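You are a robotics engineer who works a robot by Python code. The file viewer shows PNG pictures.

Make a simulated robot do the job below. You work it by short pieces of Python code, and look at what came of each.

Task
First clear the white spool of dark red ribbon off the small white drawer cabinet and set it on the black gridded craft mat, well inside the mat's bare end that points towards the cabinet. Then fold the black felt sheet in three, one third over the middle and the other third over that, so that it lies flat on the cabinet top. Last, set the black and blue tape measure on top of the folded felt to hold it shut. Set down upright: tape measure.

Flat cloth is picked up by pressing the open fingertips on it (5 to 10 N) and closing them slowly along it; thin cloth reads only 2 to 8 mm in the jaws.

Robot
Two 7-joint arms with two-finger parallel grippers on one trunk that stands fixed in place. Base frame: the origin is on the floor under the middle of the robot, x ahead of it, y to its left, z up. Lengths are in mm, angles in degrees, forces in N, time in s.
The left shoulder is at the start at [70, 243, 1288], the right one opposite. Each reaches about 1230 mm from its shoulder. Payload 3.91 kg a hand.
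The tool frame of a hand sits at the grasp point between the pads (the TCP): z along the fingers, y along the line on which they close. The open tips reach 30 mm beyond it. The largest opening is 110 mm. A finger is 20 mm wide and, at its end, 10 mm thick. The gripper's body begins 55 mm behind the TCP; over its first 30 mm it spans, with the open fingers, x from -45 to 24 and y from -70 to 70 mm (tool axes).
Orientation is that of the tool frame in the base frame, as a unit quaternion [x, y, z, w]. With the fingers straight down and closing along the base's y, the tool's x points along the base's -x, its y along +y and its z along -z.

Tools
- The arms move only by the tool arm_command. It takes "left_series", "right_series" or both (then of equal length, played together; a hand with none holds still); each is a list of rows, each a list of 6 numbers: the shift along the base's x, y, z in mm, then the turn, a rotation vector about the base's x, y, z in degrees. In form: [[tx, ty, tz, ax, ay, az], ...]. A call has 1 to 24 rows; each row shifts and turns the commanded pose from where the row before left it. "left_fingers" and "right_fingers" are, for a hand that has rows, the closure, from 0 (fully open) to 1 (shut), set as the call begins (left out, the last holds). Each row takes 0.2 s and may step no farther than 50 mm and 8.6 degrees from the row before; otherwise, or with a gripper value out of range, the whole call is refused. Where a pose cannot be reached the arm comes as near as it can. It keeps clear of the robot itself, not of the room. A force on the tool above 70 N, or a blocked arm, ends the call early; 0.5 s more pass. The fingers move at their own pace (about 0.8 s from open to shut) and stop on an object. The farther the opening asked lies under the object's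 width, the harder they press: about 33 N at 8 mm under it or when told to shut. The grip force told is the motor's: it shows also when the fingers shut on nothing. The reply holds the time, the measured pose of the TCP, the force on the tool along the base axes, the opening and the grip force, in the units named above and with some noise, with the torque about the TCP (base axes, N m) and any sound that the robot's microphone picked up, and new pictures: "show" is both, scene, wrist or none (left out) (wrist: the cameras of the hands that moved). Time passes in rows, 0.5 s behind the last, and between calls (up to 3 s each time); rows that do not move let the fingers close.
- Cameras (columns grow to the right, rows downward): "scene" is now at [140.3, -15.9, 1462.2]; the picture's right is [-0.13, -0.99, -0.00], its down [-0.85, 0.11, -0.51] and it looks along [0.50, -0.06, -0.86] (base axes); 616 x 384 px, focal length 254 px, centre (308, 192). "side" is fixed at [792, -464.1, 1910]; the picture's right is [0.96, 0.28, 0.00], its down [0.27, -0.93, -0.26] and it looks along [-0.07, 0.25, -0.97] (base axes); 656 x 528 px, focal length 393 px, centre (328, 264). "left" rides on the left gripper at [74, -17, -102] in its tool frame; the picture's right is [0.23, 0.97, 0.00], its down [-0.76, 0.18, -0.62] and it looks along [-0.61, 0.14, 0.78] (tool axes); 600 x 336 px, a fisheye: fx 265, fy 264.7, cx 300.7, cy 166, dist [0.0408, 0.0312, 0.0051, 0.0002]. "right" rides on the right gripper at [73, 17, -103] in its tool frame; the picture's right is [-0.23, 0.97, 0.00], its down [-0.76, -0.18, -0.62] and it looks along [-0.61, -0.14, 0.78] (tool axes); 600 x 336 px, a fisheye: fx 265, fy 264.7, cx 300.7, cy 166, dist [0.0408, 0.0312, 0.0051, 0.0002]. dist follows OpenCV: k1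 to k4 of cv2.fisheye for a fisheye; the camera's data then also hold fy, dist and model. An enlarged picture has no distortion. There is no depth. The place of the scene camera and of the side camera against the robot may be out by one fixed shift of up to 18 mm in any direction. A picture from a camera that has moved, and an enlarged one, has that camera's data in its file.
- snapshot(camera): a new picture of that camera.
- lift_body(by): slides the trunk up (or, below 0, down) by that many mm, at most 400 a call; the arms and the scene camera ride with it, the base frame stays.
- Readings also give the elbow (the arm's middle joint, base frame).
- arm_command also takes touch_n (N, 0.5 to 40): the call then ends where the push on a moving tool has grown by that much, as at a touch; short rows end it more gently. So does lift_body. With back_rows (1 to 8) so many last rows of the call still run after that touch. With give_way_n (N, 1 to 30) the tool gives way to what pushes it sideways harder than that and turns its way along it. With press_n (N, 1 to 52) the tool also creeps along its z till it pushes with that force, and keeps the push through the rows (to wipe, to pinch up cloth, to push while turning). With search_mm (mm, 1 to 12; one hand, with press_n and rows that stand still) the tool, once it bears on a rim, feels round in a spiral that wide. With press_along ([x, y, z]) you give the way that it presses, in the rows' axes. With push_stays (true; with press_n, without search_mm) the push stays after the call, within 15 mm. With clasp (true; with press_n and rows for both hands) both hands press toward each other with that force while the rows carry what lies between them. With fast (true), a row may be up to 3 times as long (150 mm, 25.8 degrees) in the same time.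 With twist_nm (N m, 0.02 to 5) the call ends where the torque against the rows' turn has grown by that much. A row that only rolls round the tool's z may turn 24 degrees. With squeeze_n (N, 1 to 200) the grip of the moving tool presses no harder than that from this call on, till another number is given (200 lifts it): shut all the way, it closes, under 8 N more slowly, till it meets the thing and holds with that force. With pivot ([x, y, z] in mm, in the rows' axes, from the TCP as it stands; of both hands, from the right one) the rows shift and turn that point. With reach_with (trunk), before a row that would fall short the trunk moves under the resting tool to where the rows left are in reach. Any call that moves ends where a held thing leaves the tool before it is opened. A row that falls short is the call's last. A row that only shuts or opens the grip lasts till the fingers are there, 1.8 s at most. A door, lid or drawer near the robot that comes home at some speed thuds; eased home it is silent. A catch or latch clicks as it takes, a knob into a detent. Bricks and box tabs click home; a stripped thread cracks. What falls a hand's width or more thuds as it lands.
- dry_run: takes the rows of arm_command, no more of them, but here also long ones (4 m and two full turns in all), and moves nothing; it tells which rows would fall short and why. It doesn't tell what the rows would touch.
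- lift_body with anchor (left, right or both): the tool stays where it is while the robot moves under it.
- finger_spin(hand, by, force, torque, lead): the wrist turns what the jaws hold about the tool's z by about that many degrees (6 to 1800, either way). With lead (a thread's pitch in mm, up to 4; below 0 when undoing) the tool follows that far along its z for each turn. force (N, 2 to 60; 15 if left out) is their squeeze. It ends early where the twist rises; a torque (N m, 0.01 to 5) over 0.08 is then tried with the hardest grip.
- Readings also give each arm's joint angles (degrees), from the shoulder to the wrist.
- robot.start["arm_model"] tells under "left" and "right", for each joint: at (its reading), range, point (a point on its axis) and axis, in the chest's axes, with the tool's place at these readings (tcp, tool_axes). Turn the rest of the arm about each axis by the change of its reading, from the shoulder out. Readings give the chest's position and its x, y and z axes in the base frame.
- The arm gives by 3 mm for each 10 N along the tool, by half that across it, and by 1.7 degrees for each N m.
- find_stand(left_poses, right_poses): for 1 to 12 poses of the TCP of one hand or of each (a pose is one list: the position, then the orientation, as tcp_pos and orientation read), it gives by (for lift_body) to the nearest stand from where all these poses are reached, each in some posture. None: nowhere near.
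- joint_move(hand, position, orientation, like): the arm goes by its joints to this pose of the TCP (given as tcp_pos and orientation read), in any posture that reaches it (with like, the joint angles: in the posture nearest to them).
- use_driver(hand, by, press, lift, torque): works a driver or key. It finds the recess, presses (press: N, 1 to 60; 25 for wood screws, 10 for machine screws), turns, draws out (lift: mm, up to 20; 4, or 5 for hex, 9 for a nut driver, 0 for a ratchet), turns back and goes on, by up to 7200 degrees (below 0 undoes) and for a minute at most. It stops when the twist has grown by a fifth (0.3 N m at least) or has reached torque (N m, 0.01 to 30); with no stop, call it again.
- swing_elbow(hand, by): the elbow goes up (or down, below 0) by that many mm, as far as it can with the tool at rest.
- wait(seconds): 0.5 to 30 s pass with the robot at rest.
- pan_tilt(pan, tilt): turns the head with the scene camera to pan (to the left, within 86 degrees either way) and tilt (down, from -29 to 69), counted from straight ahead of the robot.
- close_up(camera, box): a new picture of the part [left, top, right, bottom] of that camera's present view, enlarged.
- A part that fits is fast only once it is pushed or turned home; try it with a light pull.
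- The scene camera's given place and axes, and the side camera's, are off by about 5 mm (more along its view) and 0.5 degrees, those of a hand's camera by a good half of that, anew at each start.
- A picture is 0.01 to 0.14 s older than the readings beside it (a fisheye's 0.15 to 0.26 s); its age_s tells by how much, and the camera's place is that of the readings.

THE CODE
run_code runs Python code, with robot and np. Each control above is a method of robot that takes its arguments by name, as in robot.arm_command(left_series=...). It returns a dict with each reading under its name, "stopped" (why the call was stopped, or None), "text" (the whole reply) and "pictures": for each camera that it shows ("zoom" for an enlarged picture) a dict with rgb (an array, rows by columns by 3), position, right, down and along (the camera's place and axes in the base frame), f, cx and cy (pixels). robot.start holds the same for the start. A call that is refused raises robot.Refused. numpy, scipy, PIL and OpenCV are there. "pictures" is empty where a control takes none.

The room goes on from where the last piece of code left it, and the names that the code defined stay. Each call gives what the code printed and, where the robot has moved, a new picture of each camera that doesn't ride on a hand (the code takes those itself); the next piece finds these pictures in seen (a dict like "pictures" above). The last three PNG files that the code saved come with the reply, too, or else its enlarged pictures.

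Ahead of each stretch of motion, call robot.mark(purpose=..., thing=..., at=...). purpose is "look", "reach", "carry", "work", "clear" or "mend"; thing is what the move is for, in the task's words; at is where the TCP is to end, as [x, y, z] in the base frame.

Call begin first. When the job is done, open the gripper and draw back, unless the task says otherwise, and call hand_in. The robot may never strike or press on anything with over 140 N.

Request:
begin()

```text
The code runs in /workdir/runs/start0.
clock: 0.0
left_tcp_pos: [748.3, -49.7, 1089.4]
left_orientation: [0.0, 1.0, 0.002, 0.0]
left_force: [-0.1, 0.0, -0.1]
left_ft_torque: [0.02, 0.02, 0.0]
left_finger_gap: 109.8
left_grasp_force: 0.0
left_joint angles: [76.1, 22.1, -72.7, 99.7, 78.6, -103.5, 74.3]
left_elbow: [572.0, 415.7, 1175.4]
right_tcp_pos: [570.1, -538.1, 1130.6]
right_orientation: [-0.002, 1.0, 0.001, 0.0]
right_force: [-0.3, 0.1, -0.1]
right_ft_torque: [-0.01, 0.01, 0.03]
right_finger_gap: 110.0
right_grasp_force: 0.1
right_joint angles: [-7.4, 105.4, 2.7, 122.1, 100.1, -77.6, 32.3]
right_elbow: [126.0, -763.2, 1428.2]
trunk travel left (down, up): [-733.0, 207.0]
chest position: [11.7, -5.4, 1288.6]
chest axes: [[1.0, -0.0002, -0.0083], [0.0002, 1.0, 0.0037], [0.0083, -0.0037, 1.0]]
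head pan, tilt: [-7.5, 59.0]
at 0 s; pictures: scene, side
```

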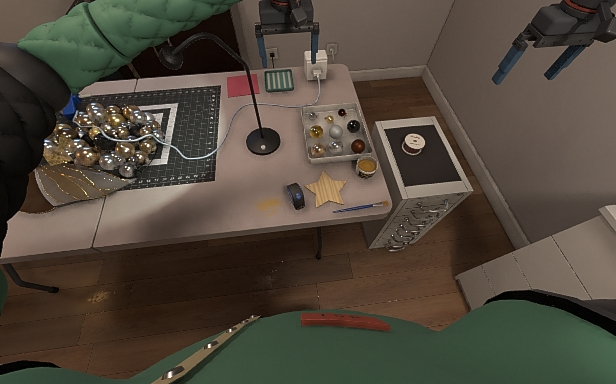

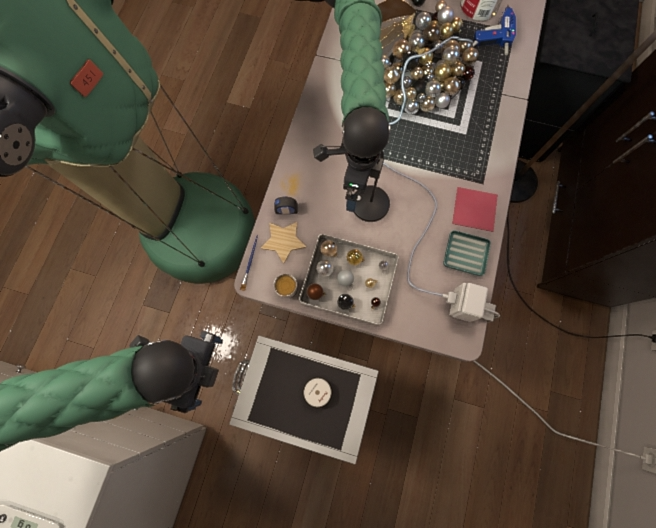

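```python
from PIL import Image
import json
print({k:(v if k not in('pictures','text','arm_model') else '...') for k,v in robot.start.items()})
for c,p in robot.start['pictures'].items():
    print(c,{k:v for k,v in p.items() if k!='rgb'})
print(robot.start['arm_model'])
Z={}
Z['side_cab']=robot.close_up(camera='side',box=[215,320,395,475])['pictures']['zoom']
Z['scene_cab']=robot.close_up(camera='scene',box=[350,105,490,215])['pictures']['zoom']
Z['side_tab']=robot.close_up(camera='side',box=[230,130,400,300])['pictures']['zoom']
for k,p in Z.items():
    print(k,p['rgb'].shape,{a:v for a,v in p.items() if a!='rgb'})
    Image.fromarray(p['rgb']).save(k+'.png')
```

```text
{'stopped': None, 'text': '...', 'clock': 0.0, 'left_tcp_pos': [748.3, -49.7, 1089.4], 'left_orientation': [0.0, 1.0, 0.002, 0.0], 'left_force': [-0.1, 0.0, -0.1], 'left_ft_torque': [0.02, 0.02, 0.0], 'left_finger_gap': 109.8, 'left_grasp_force': 0.0, 'left_joint angles': [76.1, 22.1, -72.7, 99.7, 78.6, -103.5, 74.3], 'left_elbow': [572.0, 415.7, 1175.4], 'right_tcp_pos': [570.1, -538.1, 1130.6], 'right_orientation': [-0.002, 1.0, 0.001, 0.0], 'right_force': [-0.3, 0.1, -0.1], 'right_ft_torque': [-0.01, 0.01, 0.03], 'right_finger_gap': 110.0, 'right_grasp_force': 0.1, 'right_joint angles': [-7.4, 105.4, 2.7, 122.1, 100.1, -77.6, 32.3], 'right_elbow': [126.0, -763.2, 1428.2], 'trunk travel left (down, up)': [-733.0, 207.0], 'chest position': [11.7, -5.4, 1288.6], 'chest axes': [[1.0, -0.0002, -0.0083], [0.0002, 1.0, 0.0037], [0.0083, -0.0037, 1.0]], 'head pan, tilt': [-7.5, 59.0], 'pictures': '...', 'arm_model': '...'}
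scene {'position': array([ 140.3,  -15.9, 1462.2]), 'right': array([-0.1315, -0.9913, -0.0026]), 'down': array([-0.8542,  0.1147, -0.5071]), 'along': array([ 0.503 , -0.0645, -0.8619]), 'f': 253.7, 'cx': 308.0, 'cy': 192.0, 'age_s': 0.037}
right {'position': array([ 494.9, -520.6, 1232.5]), 'right': array([0.2274, 0.9738, 0.0022]), 'down': array([ 0.7615, -0.1793,  0.6229]), 'along': array([ 0.607 , -0.14  , -0.7823]), 'f': 265.0, 'cx': 300.7, 'cy': 166.0, 'fy': 264.7, 'dist': array([0.0408, 0.0312, 0.0051, 0.0002]), 'model': 'fisheye', 'age_s': 0.24}
left {'position': array([ 675.2,  -68.6, 1191.9]), 'right': array([-0.2272,  0.9738,  0.0012]), 'down': array([0.7627, 0.1772, 0.6219]), 'along': array([ 0.6054,  0.1422, -0.7831]), 'f': 265.0, 'cx': 300.7, 'cy': 166.0, 'fy': 264.7, 'dist': array([0.0408, 0.0312, 0.0051, 0.0002]), 'model': 'fisheye', 'age_s': 0.199}
side {'position': array([ 792. , -464.1, 1910. ]), 'right': array([0.9614, 0.2753, 0.    ]), 'down': array([ 0.266 , -0.9289, -0.2578]), 'along': array([-0.071 ,  0.2478, -0.9662]), 'f': 393.3, 'cx': 328.0, 'cy': 264.0, 'age_s': 0.093}
{'left': {'at': [76.06, 22.06, -72.69, 99.73, 78.6, -103.47, 74.33], 'range': [[-66.0, 170.0], [-23.0, 147.0], [-147.0, 147.0], [2.0, 144.0], [-164.0, 164.0], [-115.0, 115.0], [-172.0, 172.0]], 'point': [[59.3, 160.7, 0.6], [59.3, 247.3, 0.3], [205.5, 308.1, -34.9], [562.2, 417.2, -109.4], [639.3, 276.1, -77.2], [727.5, -41.2, 5.3], [728.3, -41.5, -49.7]], 'axis': [[0.0, -1.0, 0.0037], [0.2329, 0.0036, 0.9725], [-0.9013, -0.3748, 0.2172], [-0.1136, -0.2794, -0.9534], [-0.2597, 0.9346, -0.2429], [-0.9625, -0.2709, -0.0133], [-0.0156, 0.0063, 0.9999]], 'slides': [False, False, False, False, False, False, False], 'tcp': [730.4, -42.4, -184.7], 'tool_axes': [[-0.9999, -0.0008, -0.0156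], [-0.0007, 1.0, -0.0063], [0.0156, -0.0063, -0.9999]]}, 'right': {'at': [-7.35, 105.35, 2.68, 122.09, 100.14, -77.58, 32.34], 'range': [[-66.0, 170.0], [-23.0, 147.0], [-147.0, 147.0], [2.0, 144.0], [-164.0, 164.0], [-115.0, 115.0], [-172.0, 172.0]], 'point': [[59.3, -151.0, 1.8], [59.3, -237.7, 2.1], [64.4, -394.0, 45.4], [113.4, -758.2, 143.5], [266.3, -704.9, 117.6], [547.4, -527.7, 48.0], [548.3, -528.0, -7.0]], 'axis': [[0.0, -1.0, 0.0037], [-0.9928, 0.0005, 0.1197], [0.0317, -0.9633, 0.2665], [0.069, 0.2681, 0.9609], [0.8279, 0.522, -0.2051], [0.5357, -0.8443, 0.0139], [0.0161, -0.0063, -0.9999]], 'slides': [False, False, False, False, False, False, False], 'tcp': [550.4, -528.9, -142.0], 'tool_axes': [[-0.9999, -0.0011, -0.0161], [-0.001, 1.0, -0.0063], [0.0161, -0.0063, -0.9999]]}}
side_cab (528, 656, 3) {'position': array([ 792. , -464.1, 1910. ]), 'right': array([0.9614, 0.2753, 0.    ]), 'down': array([ 0.266 , -0.9289, -0.2578]), 'along': array([-0.071 ,  0.2478, -0.9662]), 'f': 1339.9, 'cx': 406.3, 'cy': -190.8, 'age_s': 0.093}
scene_cab (384, 616, 3) {'position': array([ 140.3,  -15.9, 1462.2]), 'right': array([-0.1315, -0.9913, -0.0026]), 'down': array([-0.8542,  0.1147, -0.5071]), 'along': array([ 0.503 , -0.0645, -0.8619]), 'f': 885.7, 'cx': -83.0, 'cy': 303.7, 'age_s': 0.037}
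side_tab (528, 656, 3) {'position': array([ 792. , -464.1, 1910. ]), 'right': array([0.9614, 0.2753, 0.    ]), 'down': array([ 0.266 , -0.9289, -0.2578]), 'along': array([-0.071 ,  0.2478, -0.9662]), 'f': 1221.7, 'cx': 368.4, 'cy': 416.2, 'age_s': 0.093}
at 0 s; pictures: side_cab.png, scene_cab.png, side_tab.png
```

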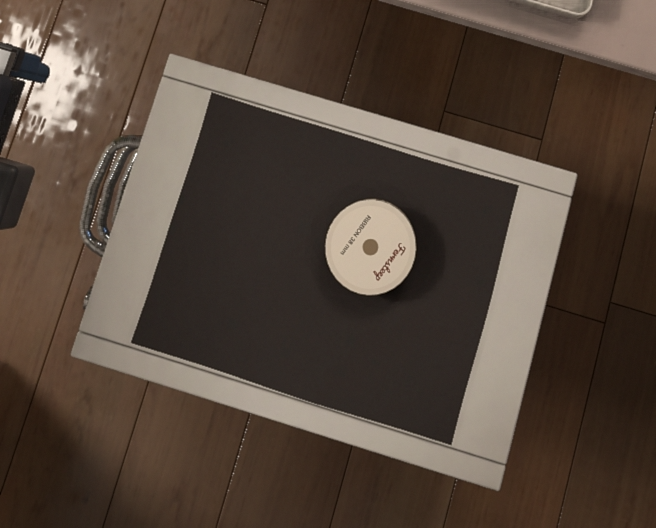

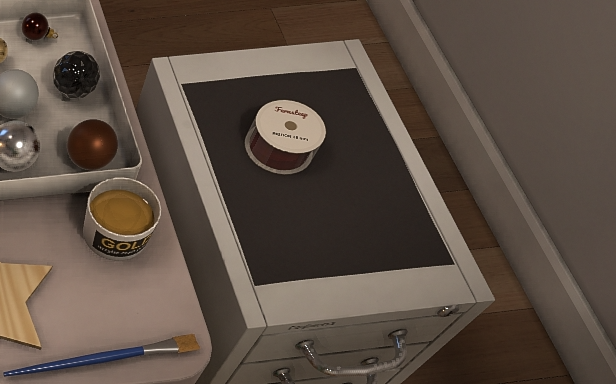

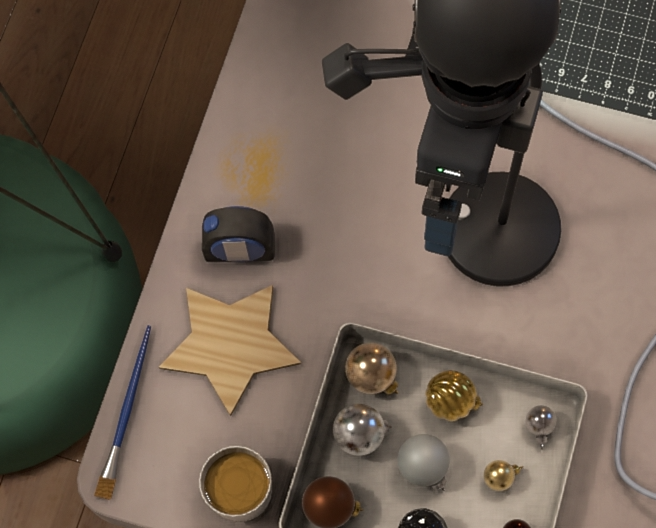

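```python
Z['scene_tape']=robot.close_up(camera='scene',box=[255,165,335,225])['pictures']['zoom']
Z['scene_mat']=robot.close_up(camera='scene',box=[110,20,330,200])['pictures']['zoom']
Z['side_mat']=robot.close_up(camera='side',box=[345,60,535,240])['pictures']['zoom']
for k in ['scene_tape','scene_mat','side_mat']:
    p=Z[k]
    print(k,p['rgb'].shape,{a:v for a,v in p.items() if a!='rgb'})
    Image.fromarray(p['rgb']).save(k+'.png')
```

```text
scene_tape (384, 616, 3) {'position': array([ 140.3,  -15.9, 1462.2]), 'right': array([-0.1315, -0.9913, -0.0026]), 'down': array([-0.8542,  0.1147, -0.5071]), 'along': array([ 0.503 , -0.0645, -0.8619]), 'f': 1623.7, 'cx': 391.2, 'cy': 172.8, 'age_s': 0.037}
scene_mat (384, 616, 3) {'position': array([ 140.3,  -15.9, 1462.2]), 'right': array([-0.1315, -0.9913, -0.0026]), 'down': array([-0.8542,  0.1147, -0.5071]), 'along': array([ 0.503 , -0.0645, -0.8619]), 'f': 541.2, 'cx': 495.7, 'cy': 366.9, 'age_s': 0.037}
side_mat (528, 656, 3) {'position': array([ 792. , -464.1, 1910. ]), 'right': array([0.9614, 0.2753, 0.    ]), 'down': array([ 0.266 , -0.9289, -0.2578]), 'along': array([-0.071 ,  0.2478, -0.9662]), 'f': 1153.8, 'cx': -0.5, 'cy': 598.4, 'age_s': 0.093}
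at 0 s; pictures: scene_tape.png, scene_mat.png, side_mat.png
```

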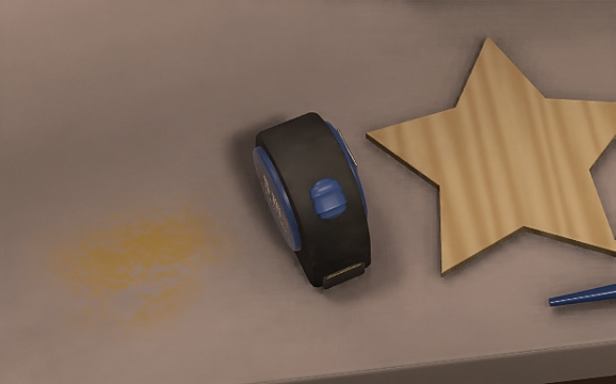

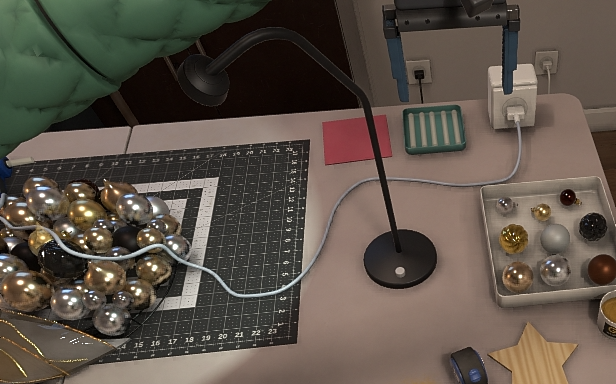

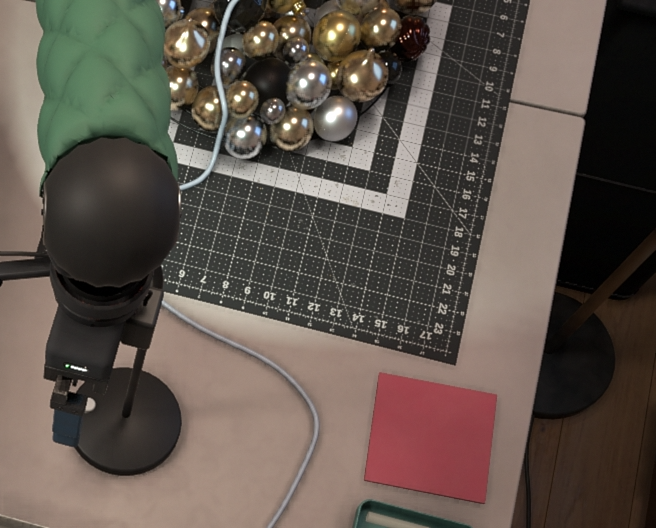

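```python
for c in ['left','right']:
    p=robot.snapshot(camera=c)['pictures'][c]; Z[c+'0']=p
    Image.fromarray(p['rgb']).resize((1200,672),Image.LANCZOS).save(c+'0.png')
```

```text
at 0 s; pictures: left0.png, right0.png
```

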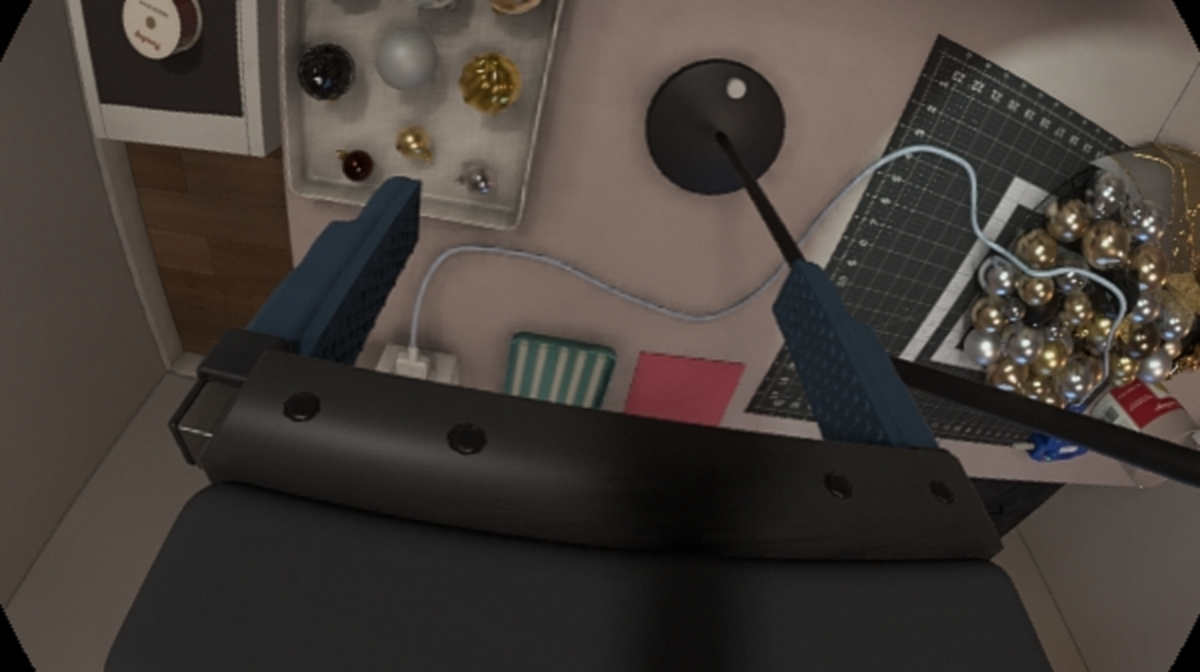

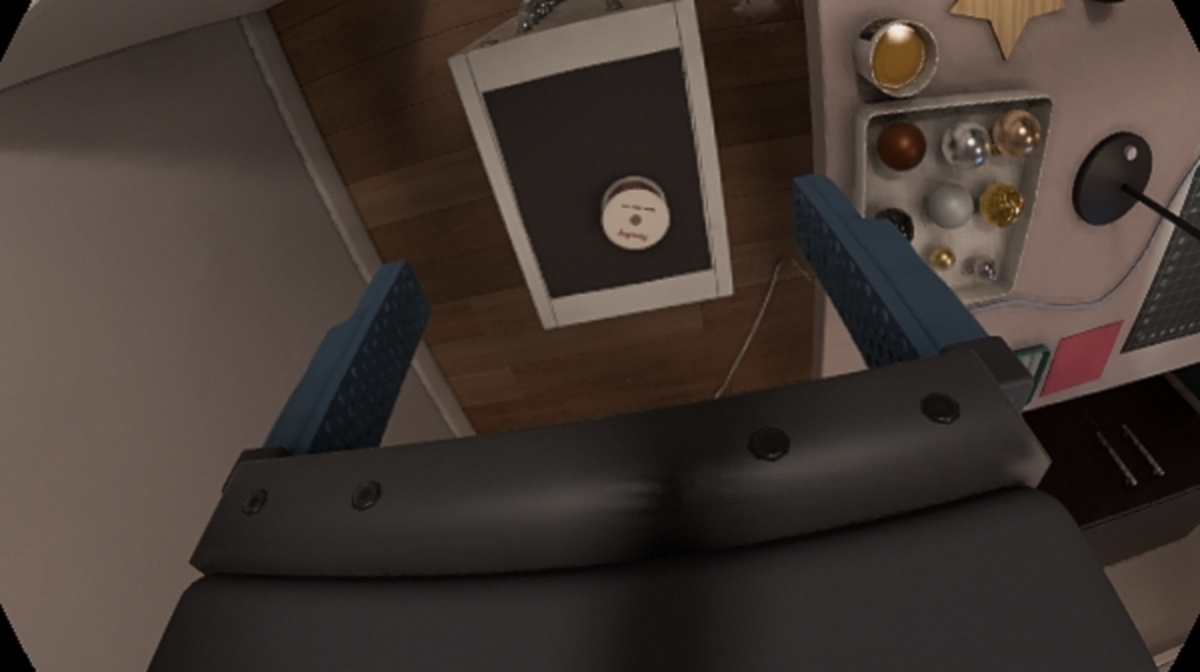

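```python
import cv2
from scipy.spatial.transform import Rotation as R
def ray(p,u,v):
    if p.get('model')=='fisheye':
        K=np.array([[p['f'],0,p['cx']],[0,p['fy'],p['cy']],[0,0,1.]])
        x,y=cv2.fisheye.undistortPoints(np.array([[[u,v]]],float),K,np.array(p['dist'],float))[0,0]
    else:
        x=(u-p['cx'])/p['f'];y=(v-p['cy'])/p['f']
    d=np.array(p['along'])+x*np.array(p['right'])+y*np.array(p['down'])
    return np.array(p['position'],float),d/np.linalg.norm(d)
def onz(p,u,v,z):
    o,d=ray(p,u,v);return o+d*(z-o[2])/d[2]
def tri(*obs):
    A=np.zeros((3,3));b=np.zeros(3);rs=[]
    for p,u,v in obs:
        o,d=ray(p,u,v);M=np.eye(3)-np.outer(d,d);A+=M;b+=M@o;rs.append((o,M))
    X=np.linalg.solve(A,b)
    return X.round(1),[round(float(np.linalg.norm(M@(X-o))),1) for o,M in rs]
def proj(p,X):
    d=np.array(X,float)-np.array(p['position']);c=np.array([d@p['right'],d@p['down'],d@p['along']])
    if p.get('model')=='fisheye':
        K=np.array([[p['f'],0,p['cx']],[0,p['fy'],p['cy']],[0,0,1.]])
        return cv2.fisheye.projectPoints(c.reshape(1,1,3),np.zeros(3),np.zeros(3),K,np.array(p['dist'],float))[0][0,0]
    return np.array([p['cx']+p['f']*c[0]/c[2],p['cy']+p['f']*c[1]/c[2]])
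def zoom(cam,box,name):
    p=robot.close_up(camera=cam,box=box)['pictures']['zoom'];Z[name]=p
    Image.fromarray(p['rgb']).save(name+'.png');return p
a,b,r0=Z['side_cab'],Z['scene_cab'],Z['right0']
F={'cabNL':((169,54),(247,328),None),'cabFL':((577,173),(153,58),(733,293)),'cabFR':((499,490),(359,39),(545,329)),'cabNR':((71,355),(494,299),(449,60)),
'fNL':((211,93),(254,286),(680,47)),'fFL':((518,185),(181,83),(712,269)),'fFR':((452,444),(357,68),(551,298)),'fNR':((132,342),(455,264),(483,93)),'spool':((370,247),(291,125),(635.5,220))}
for k,(s,c,r) in F.items():
    print(k,tri((a,*s),(b,*c)), tri((a,*s),(b,*c),(r0,r[0]/2-.25,r[1]/2-.25)) if r else '')
zoom('right',[215,0,385,175],'r_cab');zoom('left',[20,0,160,90],'l_cab');zoom('side',[270,190,310,220],'side_tape')
```

```text
cabNL (array([ 549. , -426.2,  628.7]), [1.0, 1.0]) 
cabFL (array([ 943.6, -426.6,  639.6]), [0.1, 0.1]) (array([ 944. , -429.6,  630.2]), [3.4, 6.2, 7.9])
cabFR (array([ 943. , -702.6,  637.9]), [0.8, 0.8]) (array([ 942.4, -705.4,  632.1]), [3.0, 4.2, 5.9])
cabNR (array([ 548.7, -703. ,  629.5]), [0.6, 0.6]) (array([ 548.3, -704. ,  629.1]), [1.6, 0.3, 1.9])
fNL (array([ 598.4, -449.8,  630.2]), [0.8, 0.8]) (array([ 598.1, -452.1,  626.8]), [1.9, 2.9, 3.7])
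fFL (array([ 895. , -450.6,  640.2]), [1.2, 1.2]) (array([ 895.4, -454.2,  631.8]), [2.7, 6.3, 7.4])
fFR (array([ 893.6, -679.2,  638.2]), [1.7, 1.7]) (array([ 892.4, -681.6,  632.4]), [3.9, 4.3, 6.4])
fNR (array([ 597. , -678.2,  631.5]), [1.6, 1.6]) (array([ 596.3, -679. ,  630.9]), [2.6, 0.9, 2.0])
spool (array([ 780.1, -538.3,  677.1]), [0.1, 0.1]) (array([ 779.2, -541. ,  672.4]), [2.6, 3.7, 5.4])
at 0 s; pictures: r_cab.png, l_cab.png, side_tape.png
```

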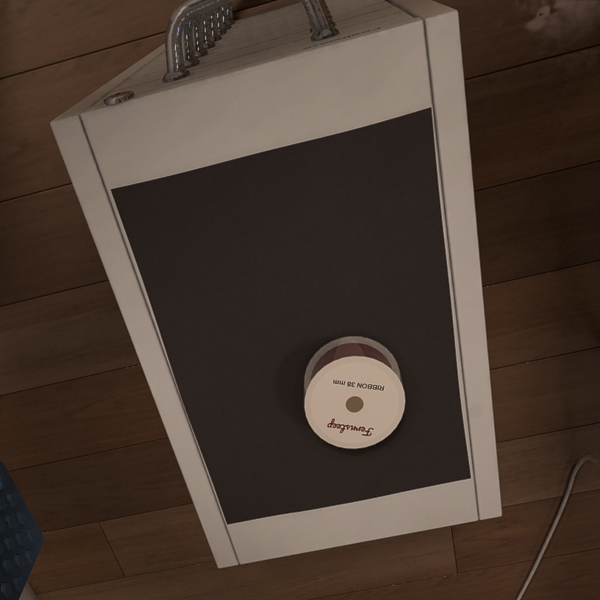

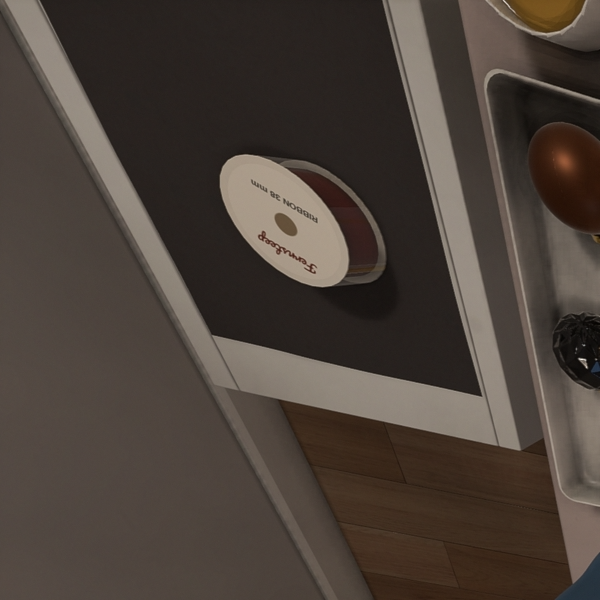

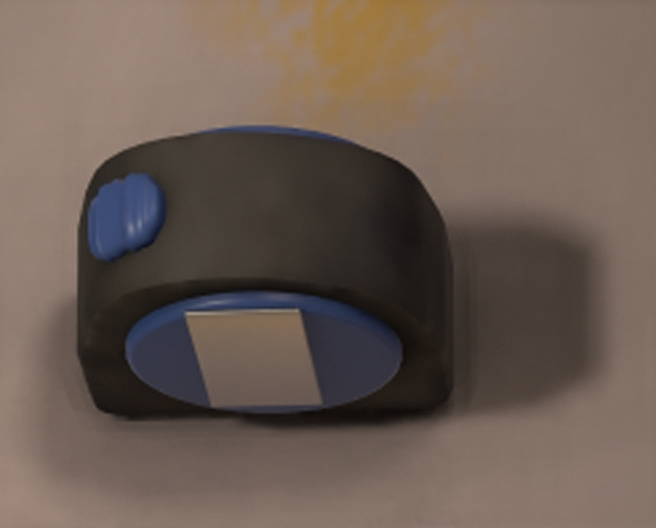

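```python
rc,lc=Z['r_cab'],Z['l_cab']
print('spool',tri((rc,355,404),(lc,286,224)))
print('fFL',tri((rc,470.5,478),(lc,481,395)))
print('fFR',tri((rc,226.5,523.5),(lc,215,335)))
print('cabFL',tri((rc,501,516),(lc,521,450)))
print('cabFR',tri((rc,218,568),(lc,214,385)))
for z in (620,625,630):
  print(z,[onz(rc,*q,z).round(1) for q in [(431,107),(470.5,478),(226.5,523.5),(111,189),(458,11),(501,516),(218,568),(50,123)]])
zoom('right',[400,0,600,190],'r_tab');zoom('left',[300,0,560,220],'l_mat');zoom('scene',[140,25,290,165],'scene_lamp')
```

```text
spool (array([ 778.3, -542.9,  665.1]), [0.9, 0.9])
fFL (array([ 893.3, -456.3,  624.5]), [1.8, 1.8])
fFR (array([ 893.6, -686.1,  622. ]), [0.9, 0.9])
cabFL (array([ 943.9, -432. ,  620.8]), [2.1, 2.1])
cabFR (array([ 942.1, -709.2,  623.9]), [0.7, 0.7])
620 [array([ 597.5, -453.7,  620. ]), array([ 898.4, -456.3,  620. ]), array([ 896. , -687.1,  620. ]), array([ 596.2, -684.1,  620. ]), array([ 548.6, -430.2,  620. ]), array([ 947. , -432.3,  620. ]), array([ 945.7, -710.7,  620. ]), array([ 547.6, -709.1,  620. ])]
625 [array([ 596.7, -454.3,  625. ]), array([ 895.1, -456.8,  625. ]), array([ 892.7, -685.7,  625. ]), array([ 595.3, -682.7,  625. ]), array([ 548.1, -430.9,  625. ]), array([ 943.3, -433. ,  625. ]), array([ 942.1, -709.1,  625. ]), array([ 547.1, -707.6,  625. ])]
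630 [array([ 595.8, -454.8,  630. ]), array([ 891.8, -457.3,  630. ]), array([ 889.4, -684.3,  630. ]), array([ 594.5, -681.4,  630. ]), array([ 547.7, -431.7,  630. ]), array([ 939.6, -433.7,  630. ]), array([ 938.4, -707.6,  630. ]), array([ 546.7, -706. ,  630. ])]
at 0 s; pictures: r_tab.png, l_mat.png, scene_lamp.png
```

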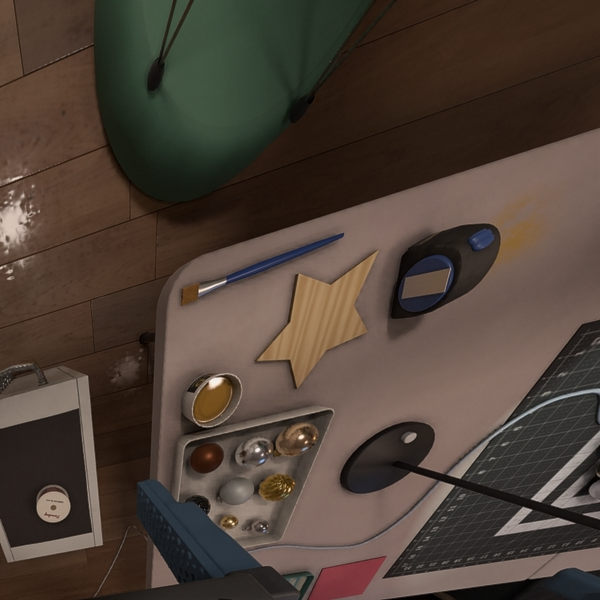

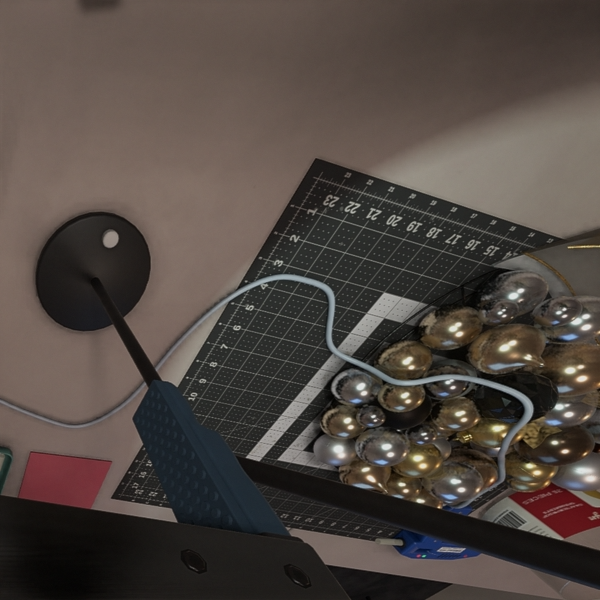

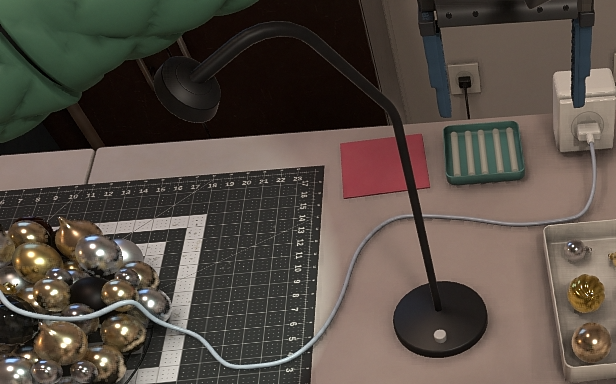

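```python
lm,sm,cm,sl,rt=Z['l_mat'],Z['side_mat'],Z['scene_mat'],Z['scene_lamp'],Z['r_tab']
print('mat near', tri((lm,316,158),(rt,582,323)), tri((lm,316,158),(cm,297,343)))
print('mat far', tri((lm,111,499),(rt,384,577)), tri((lm,111,499),(cm,310,140),(sm,456,365)), tri((cm,310,140),(sm,456,365)))
print('button', tri((lm,111,238),(rt,409.5,437)), tri((sl,440,336),(sm,89,405)))
print('neck base', tri((lm,95,282),(rt,397,464)), tri((sl,438,309),(sm,127,414)))
print('star tip', tri((rt,298,388),(Z['side_tab'],300,363)), tri((Z['scene_tape'],488,37),(Z['side_tab'],300,363)))
# spool diameter
for q in [(304.5,402),(405,402),(355,356),(355,448)]: print(onz(rc,*q,665).round(1))
for q in [(325,247),(416,247),(370,199),(370,295)]: print(onz(a,*q,670).round(1))
zoom('side',[330,90,420,200],'side_lamp')
zoom('left',[430,150,600,280],'l_lamp')
Image.fromarray(robot.start['pictures']['side']['rgb']).resize((1312,1056),Image.LANCZOS).save('sidebig.png')
```

```text
mat near (array([633.9, 223.5, 742.2]), [0.1, 0.1]) (array([636.5, 227.3, 749. ]), [7.3, 7.3])
mat far (array([1106.4,  217.2,  747.9]), [1.0, 1.0]) (array([1114.5,  224.9,  753. ]), [11.9, 11.1, 1.0]) (array([1114.5,  225.1,  762.1]), [4.6, 4.6])
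button (array([738.7,  57.8, 763.2]), [0.9, 0.9]) (array([742.3,  62.6, 772.3]), [2.8, 2.8])
neck base (array([780.9,  56.2, 769.6]), [1.2, 1.2]) (array([784.1,  62.2, 776.8]), [3.4, 3.4])
star tip (array([ 626.5, -132. ,  744.5]), [1.2, 1.2]) (array([ 627.9, -132.4,  755.2]), [1.9, 1.9])
[ 768.6 -581.6  665. ]
[ 786.7 -504.5  665. ]
[ 740.3 -535.8  665. ]
[ 818.2 -550.6  665. ]
[ 741.9 -549.6  670. ]
[ 819.  -527.5  670. ]
[ 768.6 -499.7  670. ]
[ 791.3 -577.   670. ]
at 0 s; pictures: side_lamp.png, l_lamp.png, sidebig.png
```

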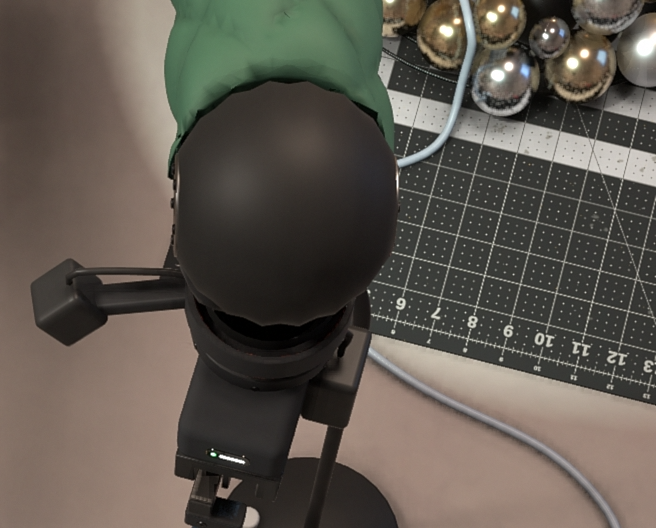

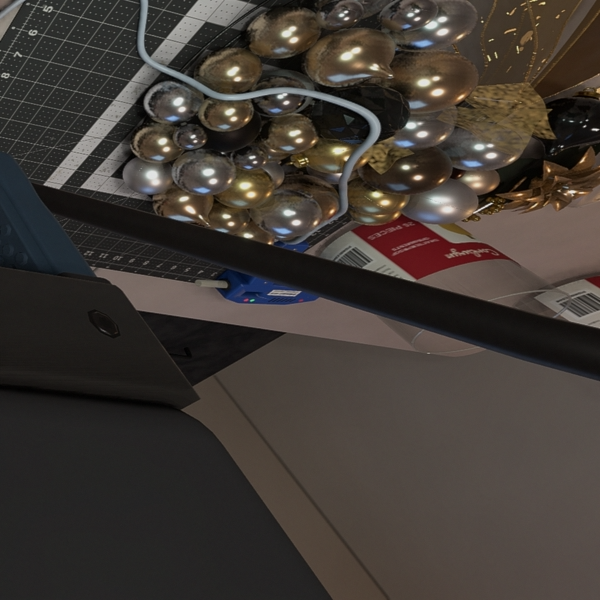

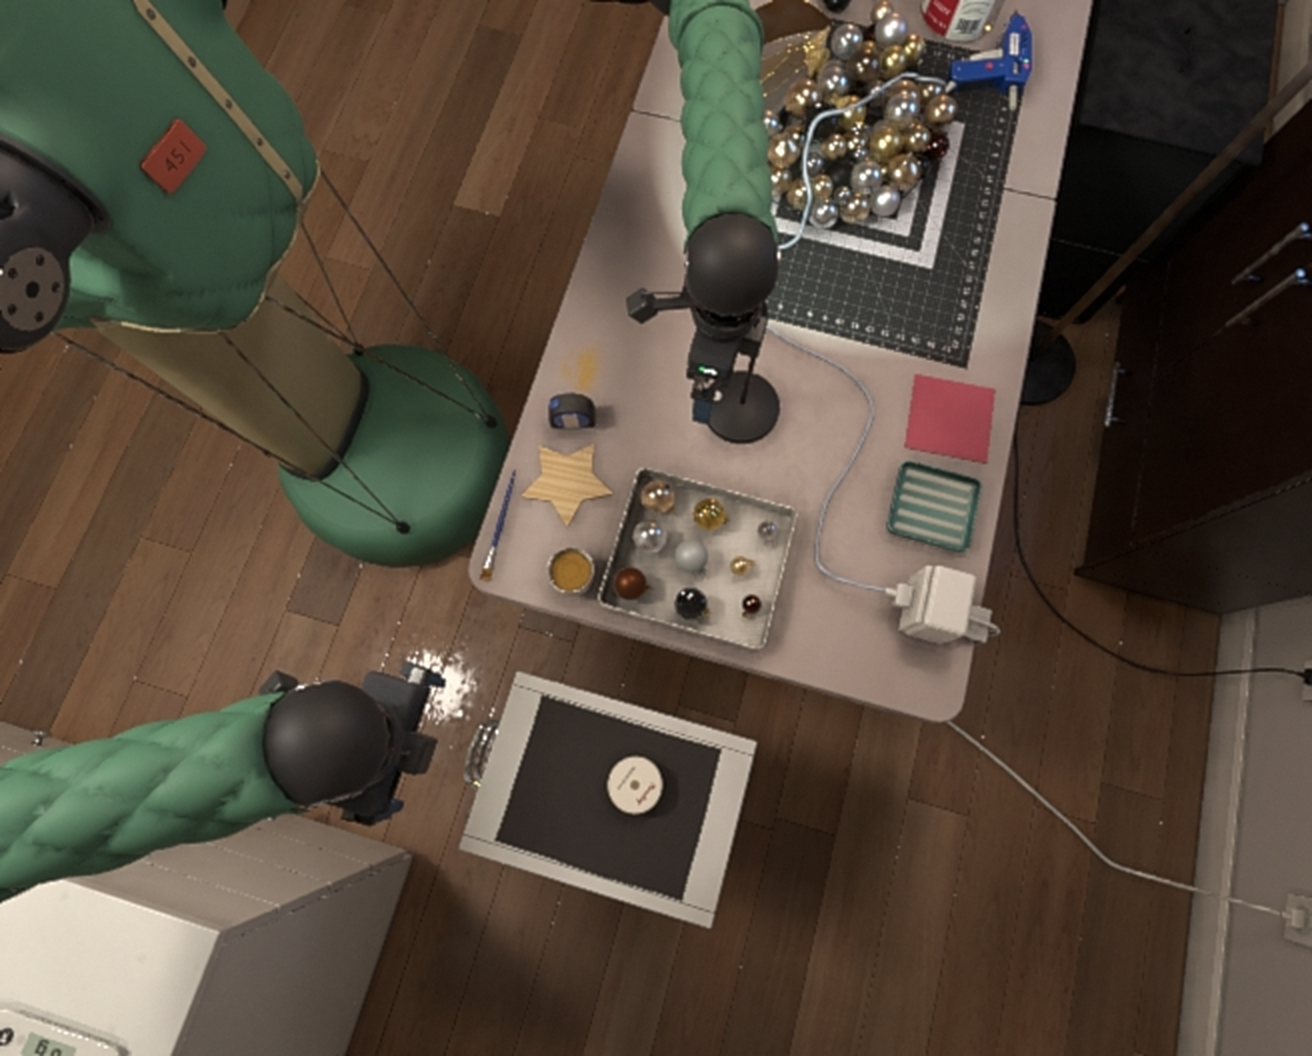

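```python
ll=Z['l_lamp']
off=np.array([-3,-5,-8.])
def sh(p,o=off):
    q=dict(p);q['position']=np.array(p['position'])+o;return q
slc=sh(sl)
lpts=[(lm,95+t*55,282+t*100) for t in np.linspace(0,1,30)]+[(ll,40+t*560,200+t*158) for t in np.linspace(-0.1,1,100)]
for q in [(430,270),(415,195),(400,125),(390,105),(350,72),(310,38),(280,28),(250,36),(220,58),(200,75)]:
    best=min((tri((slc,*q),l)[::-1] for l in lpts),key=lambda r:r[0][0])
    print(q,best)
for q in [(188,88),(160,90),(215,100),(280,28),(390,105)]:
    print(q,[onz(slc,*q,z).round(0) for z in (1000,1050,1100,1150,1200)])
print('cord',[onz(lm,*q,745).round(0) for q in [(160,365),(215,305),(275,278),(325,285),(331,320),(335,350)]])
smc=sh(sm,np.array([-3,-5,-8.]))
print('baubles',[onz(smc,*q,770).round(0) for q in [(245,158),(290,150),(335,140),(385,105),(425,55)]])
print('white',[onz(smc,*q,743).round(0) for q in [(405,217),(456,365),(200,190),(170,295)]])
zoom('right',[500,60,600,200],'r_lamp')
p=robot.snapshot(camera='scene')['pictures']['scene']
Image.fromarray(p['rgb']).resize((1232,768),Image.LANCZOS).save('scenebig.png')
```

```text
(430, 270) ([0.2, 0.2], array([782.7,  59. , 838.2]))
(415, 195) ([0.1, 0.1], array([782.7,  57.1, 948.2]))
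(400, 125) ([4.2, 4.2], array([ 783.1,   58.4, 1034.7]))
(390, 105) ([0.1, 0.1], array([ 771.6,   60.1, 1058.8]))
(350, 72) ([0.0, 0.0], array([ 741.6,   83.3, 1109.8]))
(310, 38) ([1.7, 1.7], array([ 720.6,  103.1, 1148.9]))
(280, 28) ([7.0, 7.0], array([ 728.4,  125. , 1148.1]))
(250, 36) ([6.5, 6.5], array([ 735.2,  151.7, 1140.8]))
(220, 58) ([1.5, 1.5], array([ 741.5,  183.6, 1127.8]))
(200, 75) ([0.1, 0.1], array([ 753.2,  209.4, 1110.7]))
(188, 88) [array([ 928.,  293., 1000.]), array([ 841.,  259., 1050.]), array([ 754.,  224., 1100.]), array([ 667.,  190., 1150.]), array([ 580.,  155., 1200.])]
(160, 90) [array([ 928.,  324., 1000.]), array([ 841.,  286., 1050.]), array([ 754.,  248., 1100.]), array([ 667.,  210., 1150.]), array([ 580.,  172., 1200.])]
(215, 100) [array([ 901.,  261., 1000.]), array([ 817.,  230., 1050.]), array([ 733.,  199., 1100.]), array([ 649.,  168., 1150.]), array([ 565.,  137., 1200.])]
(280, 28) [array([1037.,  201., 1000.]), array([ 938.,  177., 1050.]), array([ 839.,  152., 1100.]), array([ 740.,  128., 1150.]), array([ 641.,  103., 1200.])]
(390, 105) [array([ 866.,   72., 1000.]), array([ 786.,   62., 1050.]), array([ 706.,   52., 1100.]), array([ 625.,   41., 1150.]), array([ 545.,   31., 1200.])]
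cord [array([863., 182., 745.]), array([779., 207., 745.]), array([737., 254., 745.]), array([731., 313., 745.]), array([764., 349., 745.]), array([796., 382., 745.])]
baubles [array([831., 393., 770.]), array([877., 417., 770.]), array([924., 444., 770.]), array([969., 506., 770.]), array([1001.,  585.,  770.])]
white [array([1024.,  388.,  743.]), array([1113.,  221.,  743.]), array([792., 358., 743.]), array([790., 218., 743.])]
at 0 s; pictures: r_lamp.png, scenebig.png
```

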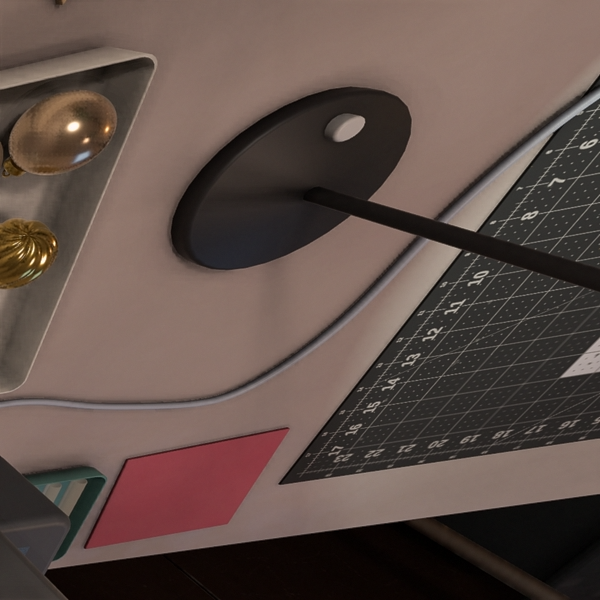

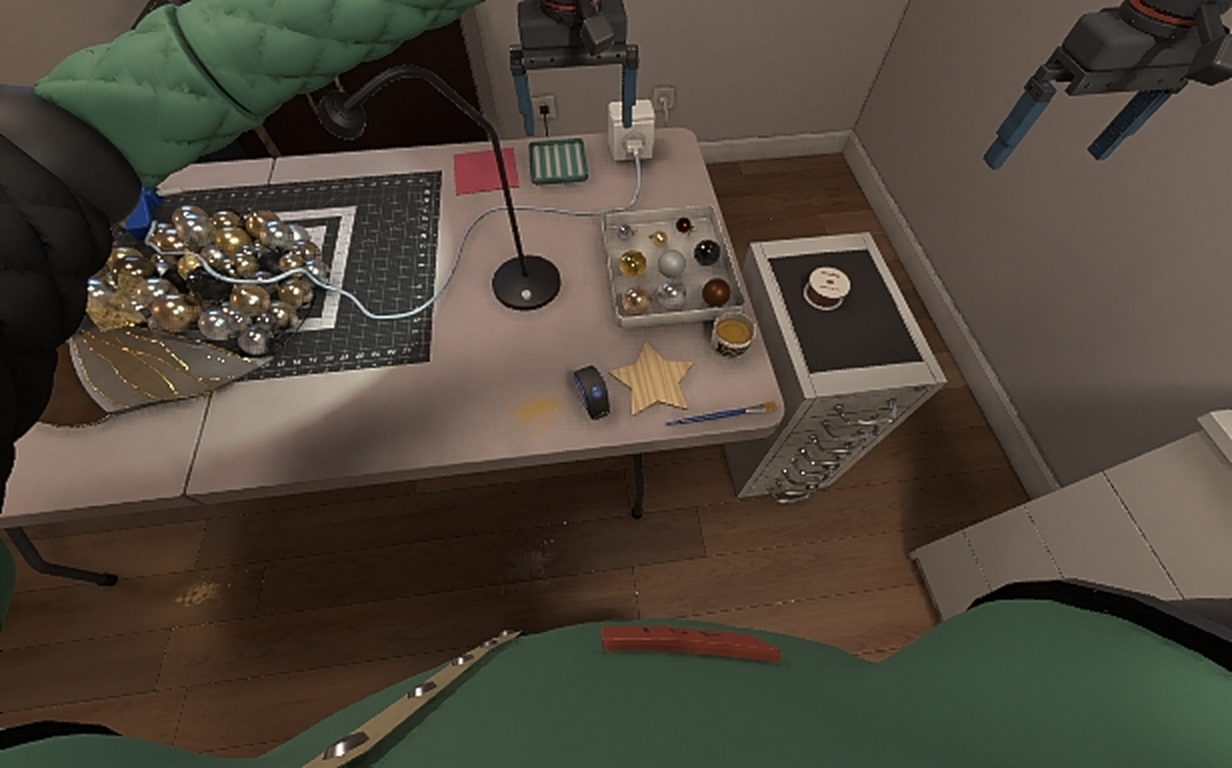

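```python
p1=zoom('scene',[150,20,253,84],'lampA');p2=zoom('scene',[205,55,308,119],'lampB');p3=zoom('left',[520,190,600,270],'lampC')
side0=robot.start['pictures']['side']
for X in [(783,58,1040),(741,83,1110),(720,103,1149),(623,172,1175),(667,190,1150),(754,224,1100),(841,259,1050)]:
    print(X,proj(sh(side0),X).round(0),proj(Z['left0'],X).round(0),proj(Z['right0'],X).round(0))
```

```text
(783, 58, 1040) [385. 154.] [422. 179.] [663. 164.]
(741, 83, 1110) [374. 124.] [524. 210.] [722. 168.]
(720, 103, 1149) [369. 104.] [608. 240.] [760. 171.]
(623, 172, 1175) [336.  60.] [827. 150.] [844. 118.]
(667, 190, 1150) [356.  67.] [719. 188.] [806. 133.]
(754, 224, 1100) [393.  79.] [593. 226.] [746. 155.]
(841, 259, 1050) [427.  90.] [526. 243.] [703. 171.]
at 0 s; pictures: lampA.png, lampB.png, lampC.png
```

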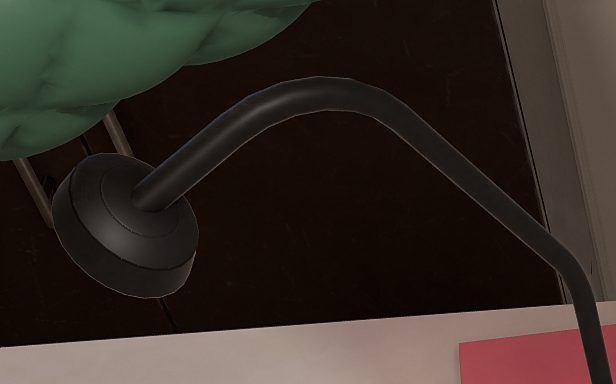

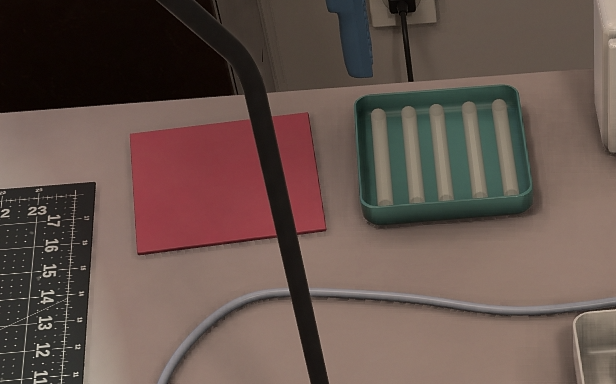

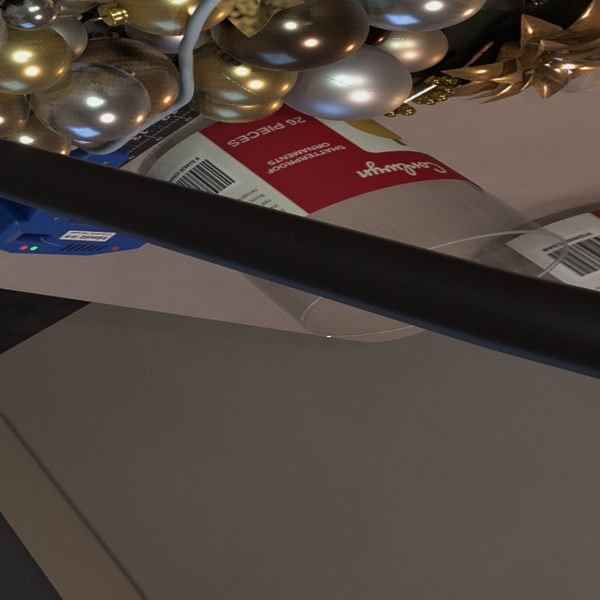

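```python
Q0=R.from_quat([0,1,0,0])
def ori(az,tilt):
    # tool pointing down, leaning 'tilt' deg toward azimuth az; closing axis level, at right angles to az
    return R.from_euler('z',az,degrees=True)*R.from_euler('y',-tilt,degrees=True)*Q0
def pose(p,r): return [float(x) for x in p]+[float(x) for x in r.as_quat()]
print(ori(0,30).apply([0,0,1]))
for t in (0,20,30,45):
    print(t,'R',robot.find_stand(right_poses=[pose((778,-542,655),ori(0,t)),pose((890,300,775),ori(35,t))])['text'])
    print(t,'L',robot.find_stand(left_poses=[pose((778,-542,655),ori(-45,t)),pose((890,300,775),ori(-10,t))])['text'])
d=robot.dry_run(right_series=[[208,-4,-470,0,-30,0],[0,0,200,0,0,0],[-250,400,0,0,0,30],[50,400,0,0,0,0],[310,40,-50,0,0,0]])
print(d)
```

```text
[ 0.5        0.        -0.8660254]
0 R by: -300.0
0 L by: None
20 R by: -200.0
20 L by: None
30 R by: -200.0
30 L by: -400.0
45 R by: -200.0
45 L by: -400.0
{'stopped': None, 'text': 'right hand would fall short: row 1, 2, 3, 4, 5 (row 1: joint 1 at its end (1 is at the shoulder); short by 133.0 mm and 7.0 degrees; another posture of the arm reaches the last pose; with reach_with the robot looks for a place from which the rows are in reach)', 'right hand would fall short': 'row 1, 2, 3, 4, 5 (row 1: joint 1 at its end (1 is at the shoulder); short by 133.0 mm and 7.0 degrees; another posture of the arm reaches the last pose; with reach_with the robot looks for a place from which the rows are in reach)', 'pictures': {}}
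at 0 s; pictures: scene, side
```

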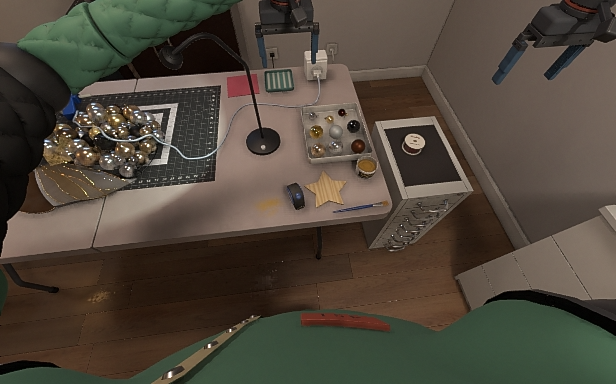

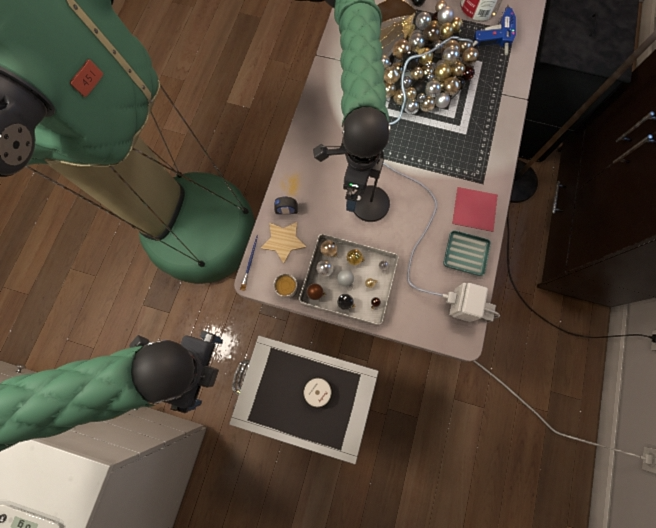

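```python
from scipy.optimize import least_squares
AM=robot.start['arm_model']
CH0=np.array(robot.start['chest position']);CA0=np.array(robot.start['chest axes']).T
def fk(h,q,dz=0,ch=None,ca=None):
    m=AM[h];Rm=np.eye(3);t=np.zeros(3);pts=[]
    for i in range(7):
        p=np.array(m['point'][i]);ax=np.array(m['axis'][i]);ax=ax/np.linalg.norm(ax)
        pts.append(Rm@p+t)
        Ri=R.from_rotvec(ax*np.radians(q[i]-m['at'][i])).as_matrix()
        t=t+Rm@(p-Ri@p);Rm=Rm@Ri
    ch=CH0+[0,0,dz] if ch is None else np.array(ch);ca=CA0 if ca is None else np.array(ca).T
    tcp=ch+ca@(Rm@np.array(m['tcp'])+t);Rt=ca@Rm@np.array(m['tool_axes']).T
    return tcp,Rt,np.array([ch+ca@p for p in pts])
for h in('left','right'):
    t,Rt,P=fk(h,AM[h]['at']);print(h,t.round(1),R.from_matrix(Rt).as_quat().round(3));print(P.round(0))
def ik(h,p,r,q0,dz=0,w=0.02):
    lo,hi=np.array(AM[h]['range']).T
    def f(q):
        t,Rt,P=fk(h,q,dz)
        return np.r_[t-np.array(p),np.degrees((R.from_matrix(Rt)*r.inv()).as_rotvec())*3,w*(q-q0)]
    s=least_squares(f,np.clip(q0,lo+1,hi-1),bounds=(lo,hi))
    return s.x,np.linalg.norm(s.fun[:6])
rng=np.random.default_rng(0)
def postures(h,p,r,dz=0,n=25):
    lo,hi=np.array(AM[h]['range']).T;out=[]
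    for i in range(n):
        q,e=ik(h,p,r,rng.uniform(lo,hi),dz,0.005)
        if e<1: out.append(q)
    out.sort(key=lambda q:fk(h,q,dz)[2][3][2])
    for q in out: print(q.round(0),fk(h,q,dz)[2][3].round(0))
print('spool');postures('right',(778,-542,655),ori(0,0))
print('mat');postures('right',(890,300,775),ori(35,30),-200)
```

```text
left [ 740.6  -47.3 1097.7] [-0.     1.    -0.001  0.004]
[[  71.  155. 1289.]
 [  71.  242. 1289.]
 [ 217.  303. 1253.]
 [ 573.  412. 1176.]
 [ 650.  271. 1207.]
 [ 739.  -47. 1288.]
 [ 740.  -47. 1233.]]
right [ 560.8 -533.9 1140.1] [-0.     1.    -0.001  0.004]
[[  71. -156. 1289.]
 [  71. -243. 1289.]
 [  76. -400. 1332.]
 [ 126. -764. 1428.]
 [ 279. -711. 1401.]
 [ 559. -533. 1330.]
 [ 560. -533. 1275.]]
spool
[ 21.  20.   6.  72.  16. -96. -12.] [ 290. -430.  830.]
[ 21.  23.   2.  72.  21. -95.  -9.] [ 285. -454.  838.]
[  21.   23.    1.   72. -159.   95.  172.] [ 284. -459.  840.]
[ 21.  25.  -1.  72.  23. -94.  -7.] [ 283. -469.  844.]
[ 21.  27.  -4.  72.  26. -93.  -5.] [ 281. -483.  851.]
[ 38.  50. -55.  72.  63. -73.  16.] [ 315. -638. 1010.]
[  47.   53.  -71.   72. -109.   66. -161.] [ 338. -653. 1056.]
[  57.   54.  -89.   72. -101.   60. -159.] [ 364. -659. 1101.]
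[  70.   53. -111.   72.  -91.   51. -158.] [ 402. -651. 1157.]
[ 79.  -8. 126.  72. -90. -51. -68.] [ 596. -199. 1161.]
[  77.   50. -124.   72.  -84.   46. -159.] [ 426. -640. 1188.]
[  88.    2.  147.   72. -113.  -36.  -63.] [ 609. -283. 1239.]
[  88.    2.  147.   72. -113.  -36.  -63.] [ 609. -283. 1239.]
[ 88.   2. 147.  72.  67.  36. 117.] [ 609. -283. 1239.]
mat
[ 54.  -9. -50.  69.  27. -81.  18.] [ 515. -131.  798.]
[  69.   -1.  -75.   69. -131.   70. -147.] [ 579. -196.  905.]
[  78.   -0.  -89.   69. -120.   62. -141.] [ 600. -206.  975.]
[ 81.  -0. -93.  69.  63. -60.  41.] [ 604. -206. 1000.]
[  90.   -2. -107.   69.   74.  -51.   45.] [ 610. -192. 1074.]
[  91.   -2. -109.   69.   76.  -49.   45.] [ 610. -190. 1083.]
[  94.   -4. -115.   69.  -99.   45. -133.] [ 608. -177. 1115.]
[  96.   -4. -117.   69.  -97.   43. -133.] [ 607. -171. 1127.]
[  97.   -5. -119.   69.   85.  -42.   47.] [ 606. -167. 1135.]
[ 101.   -7. -126.   69.   92.  -37.   47.] [ 598. -144. 1169.]
at 0 s; pictures: none, as the robot has not moved
```

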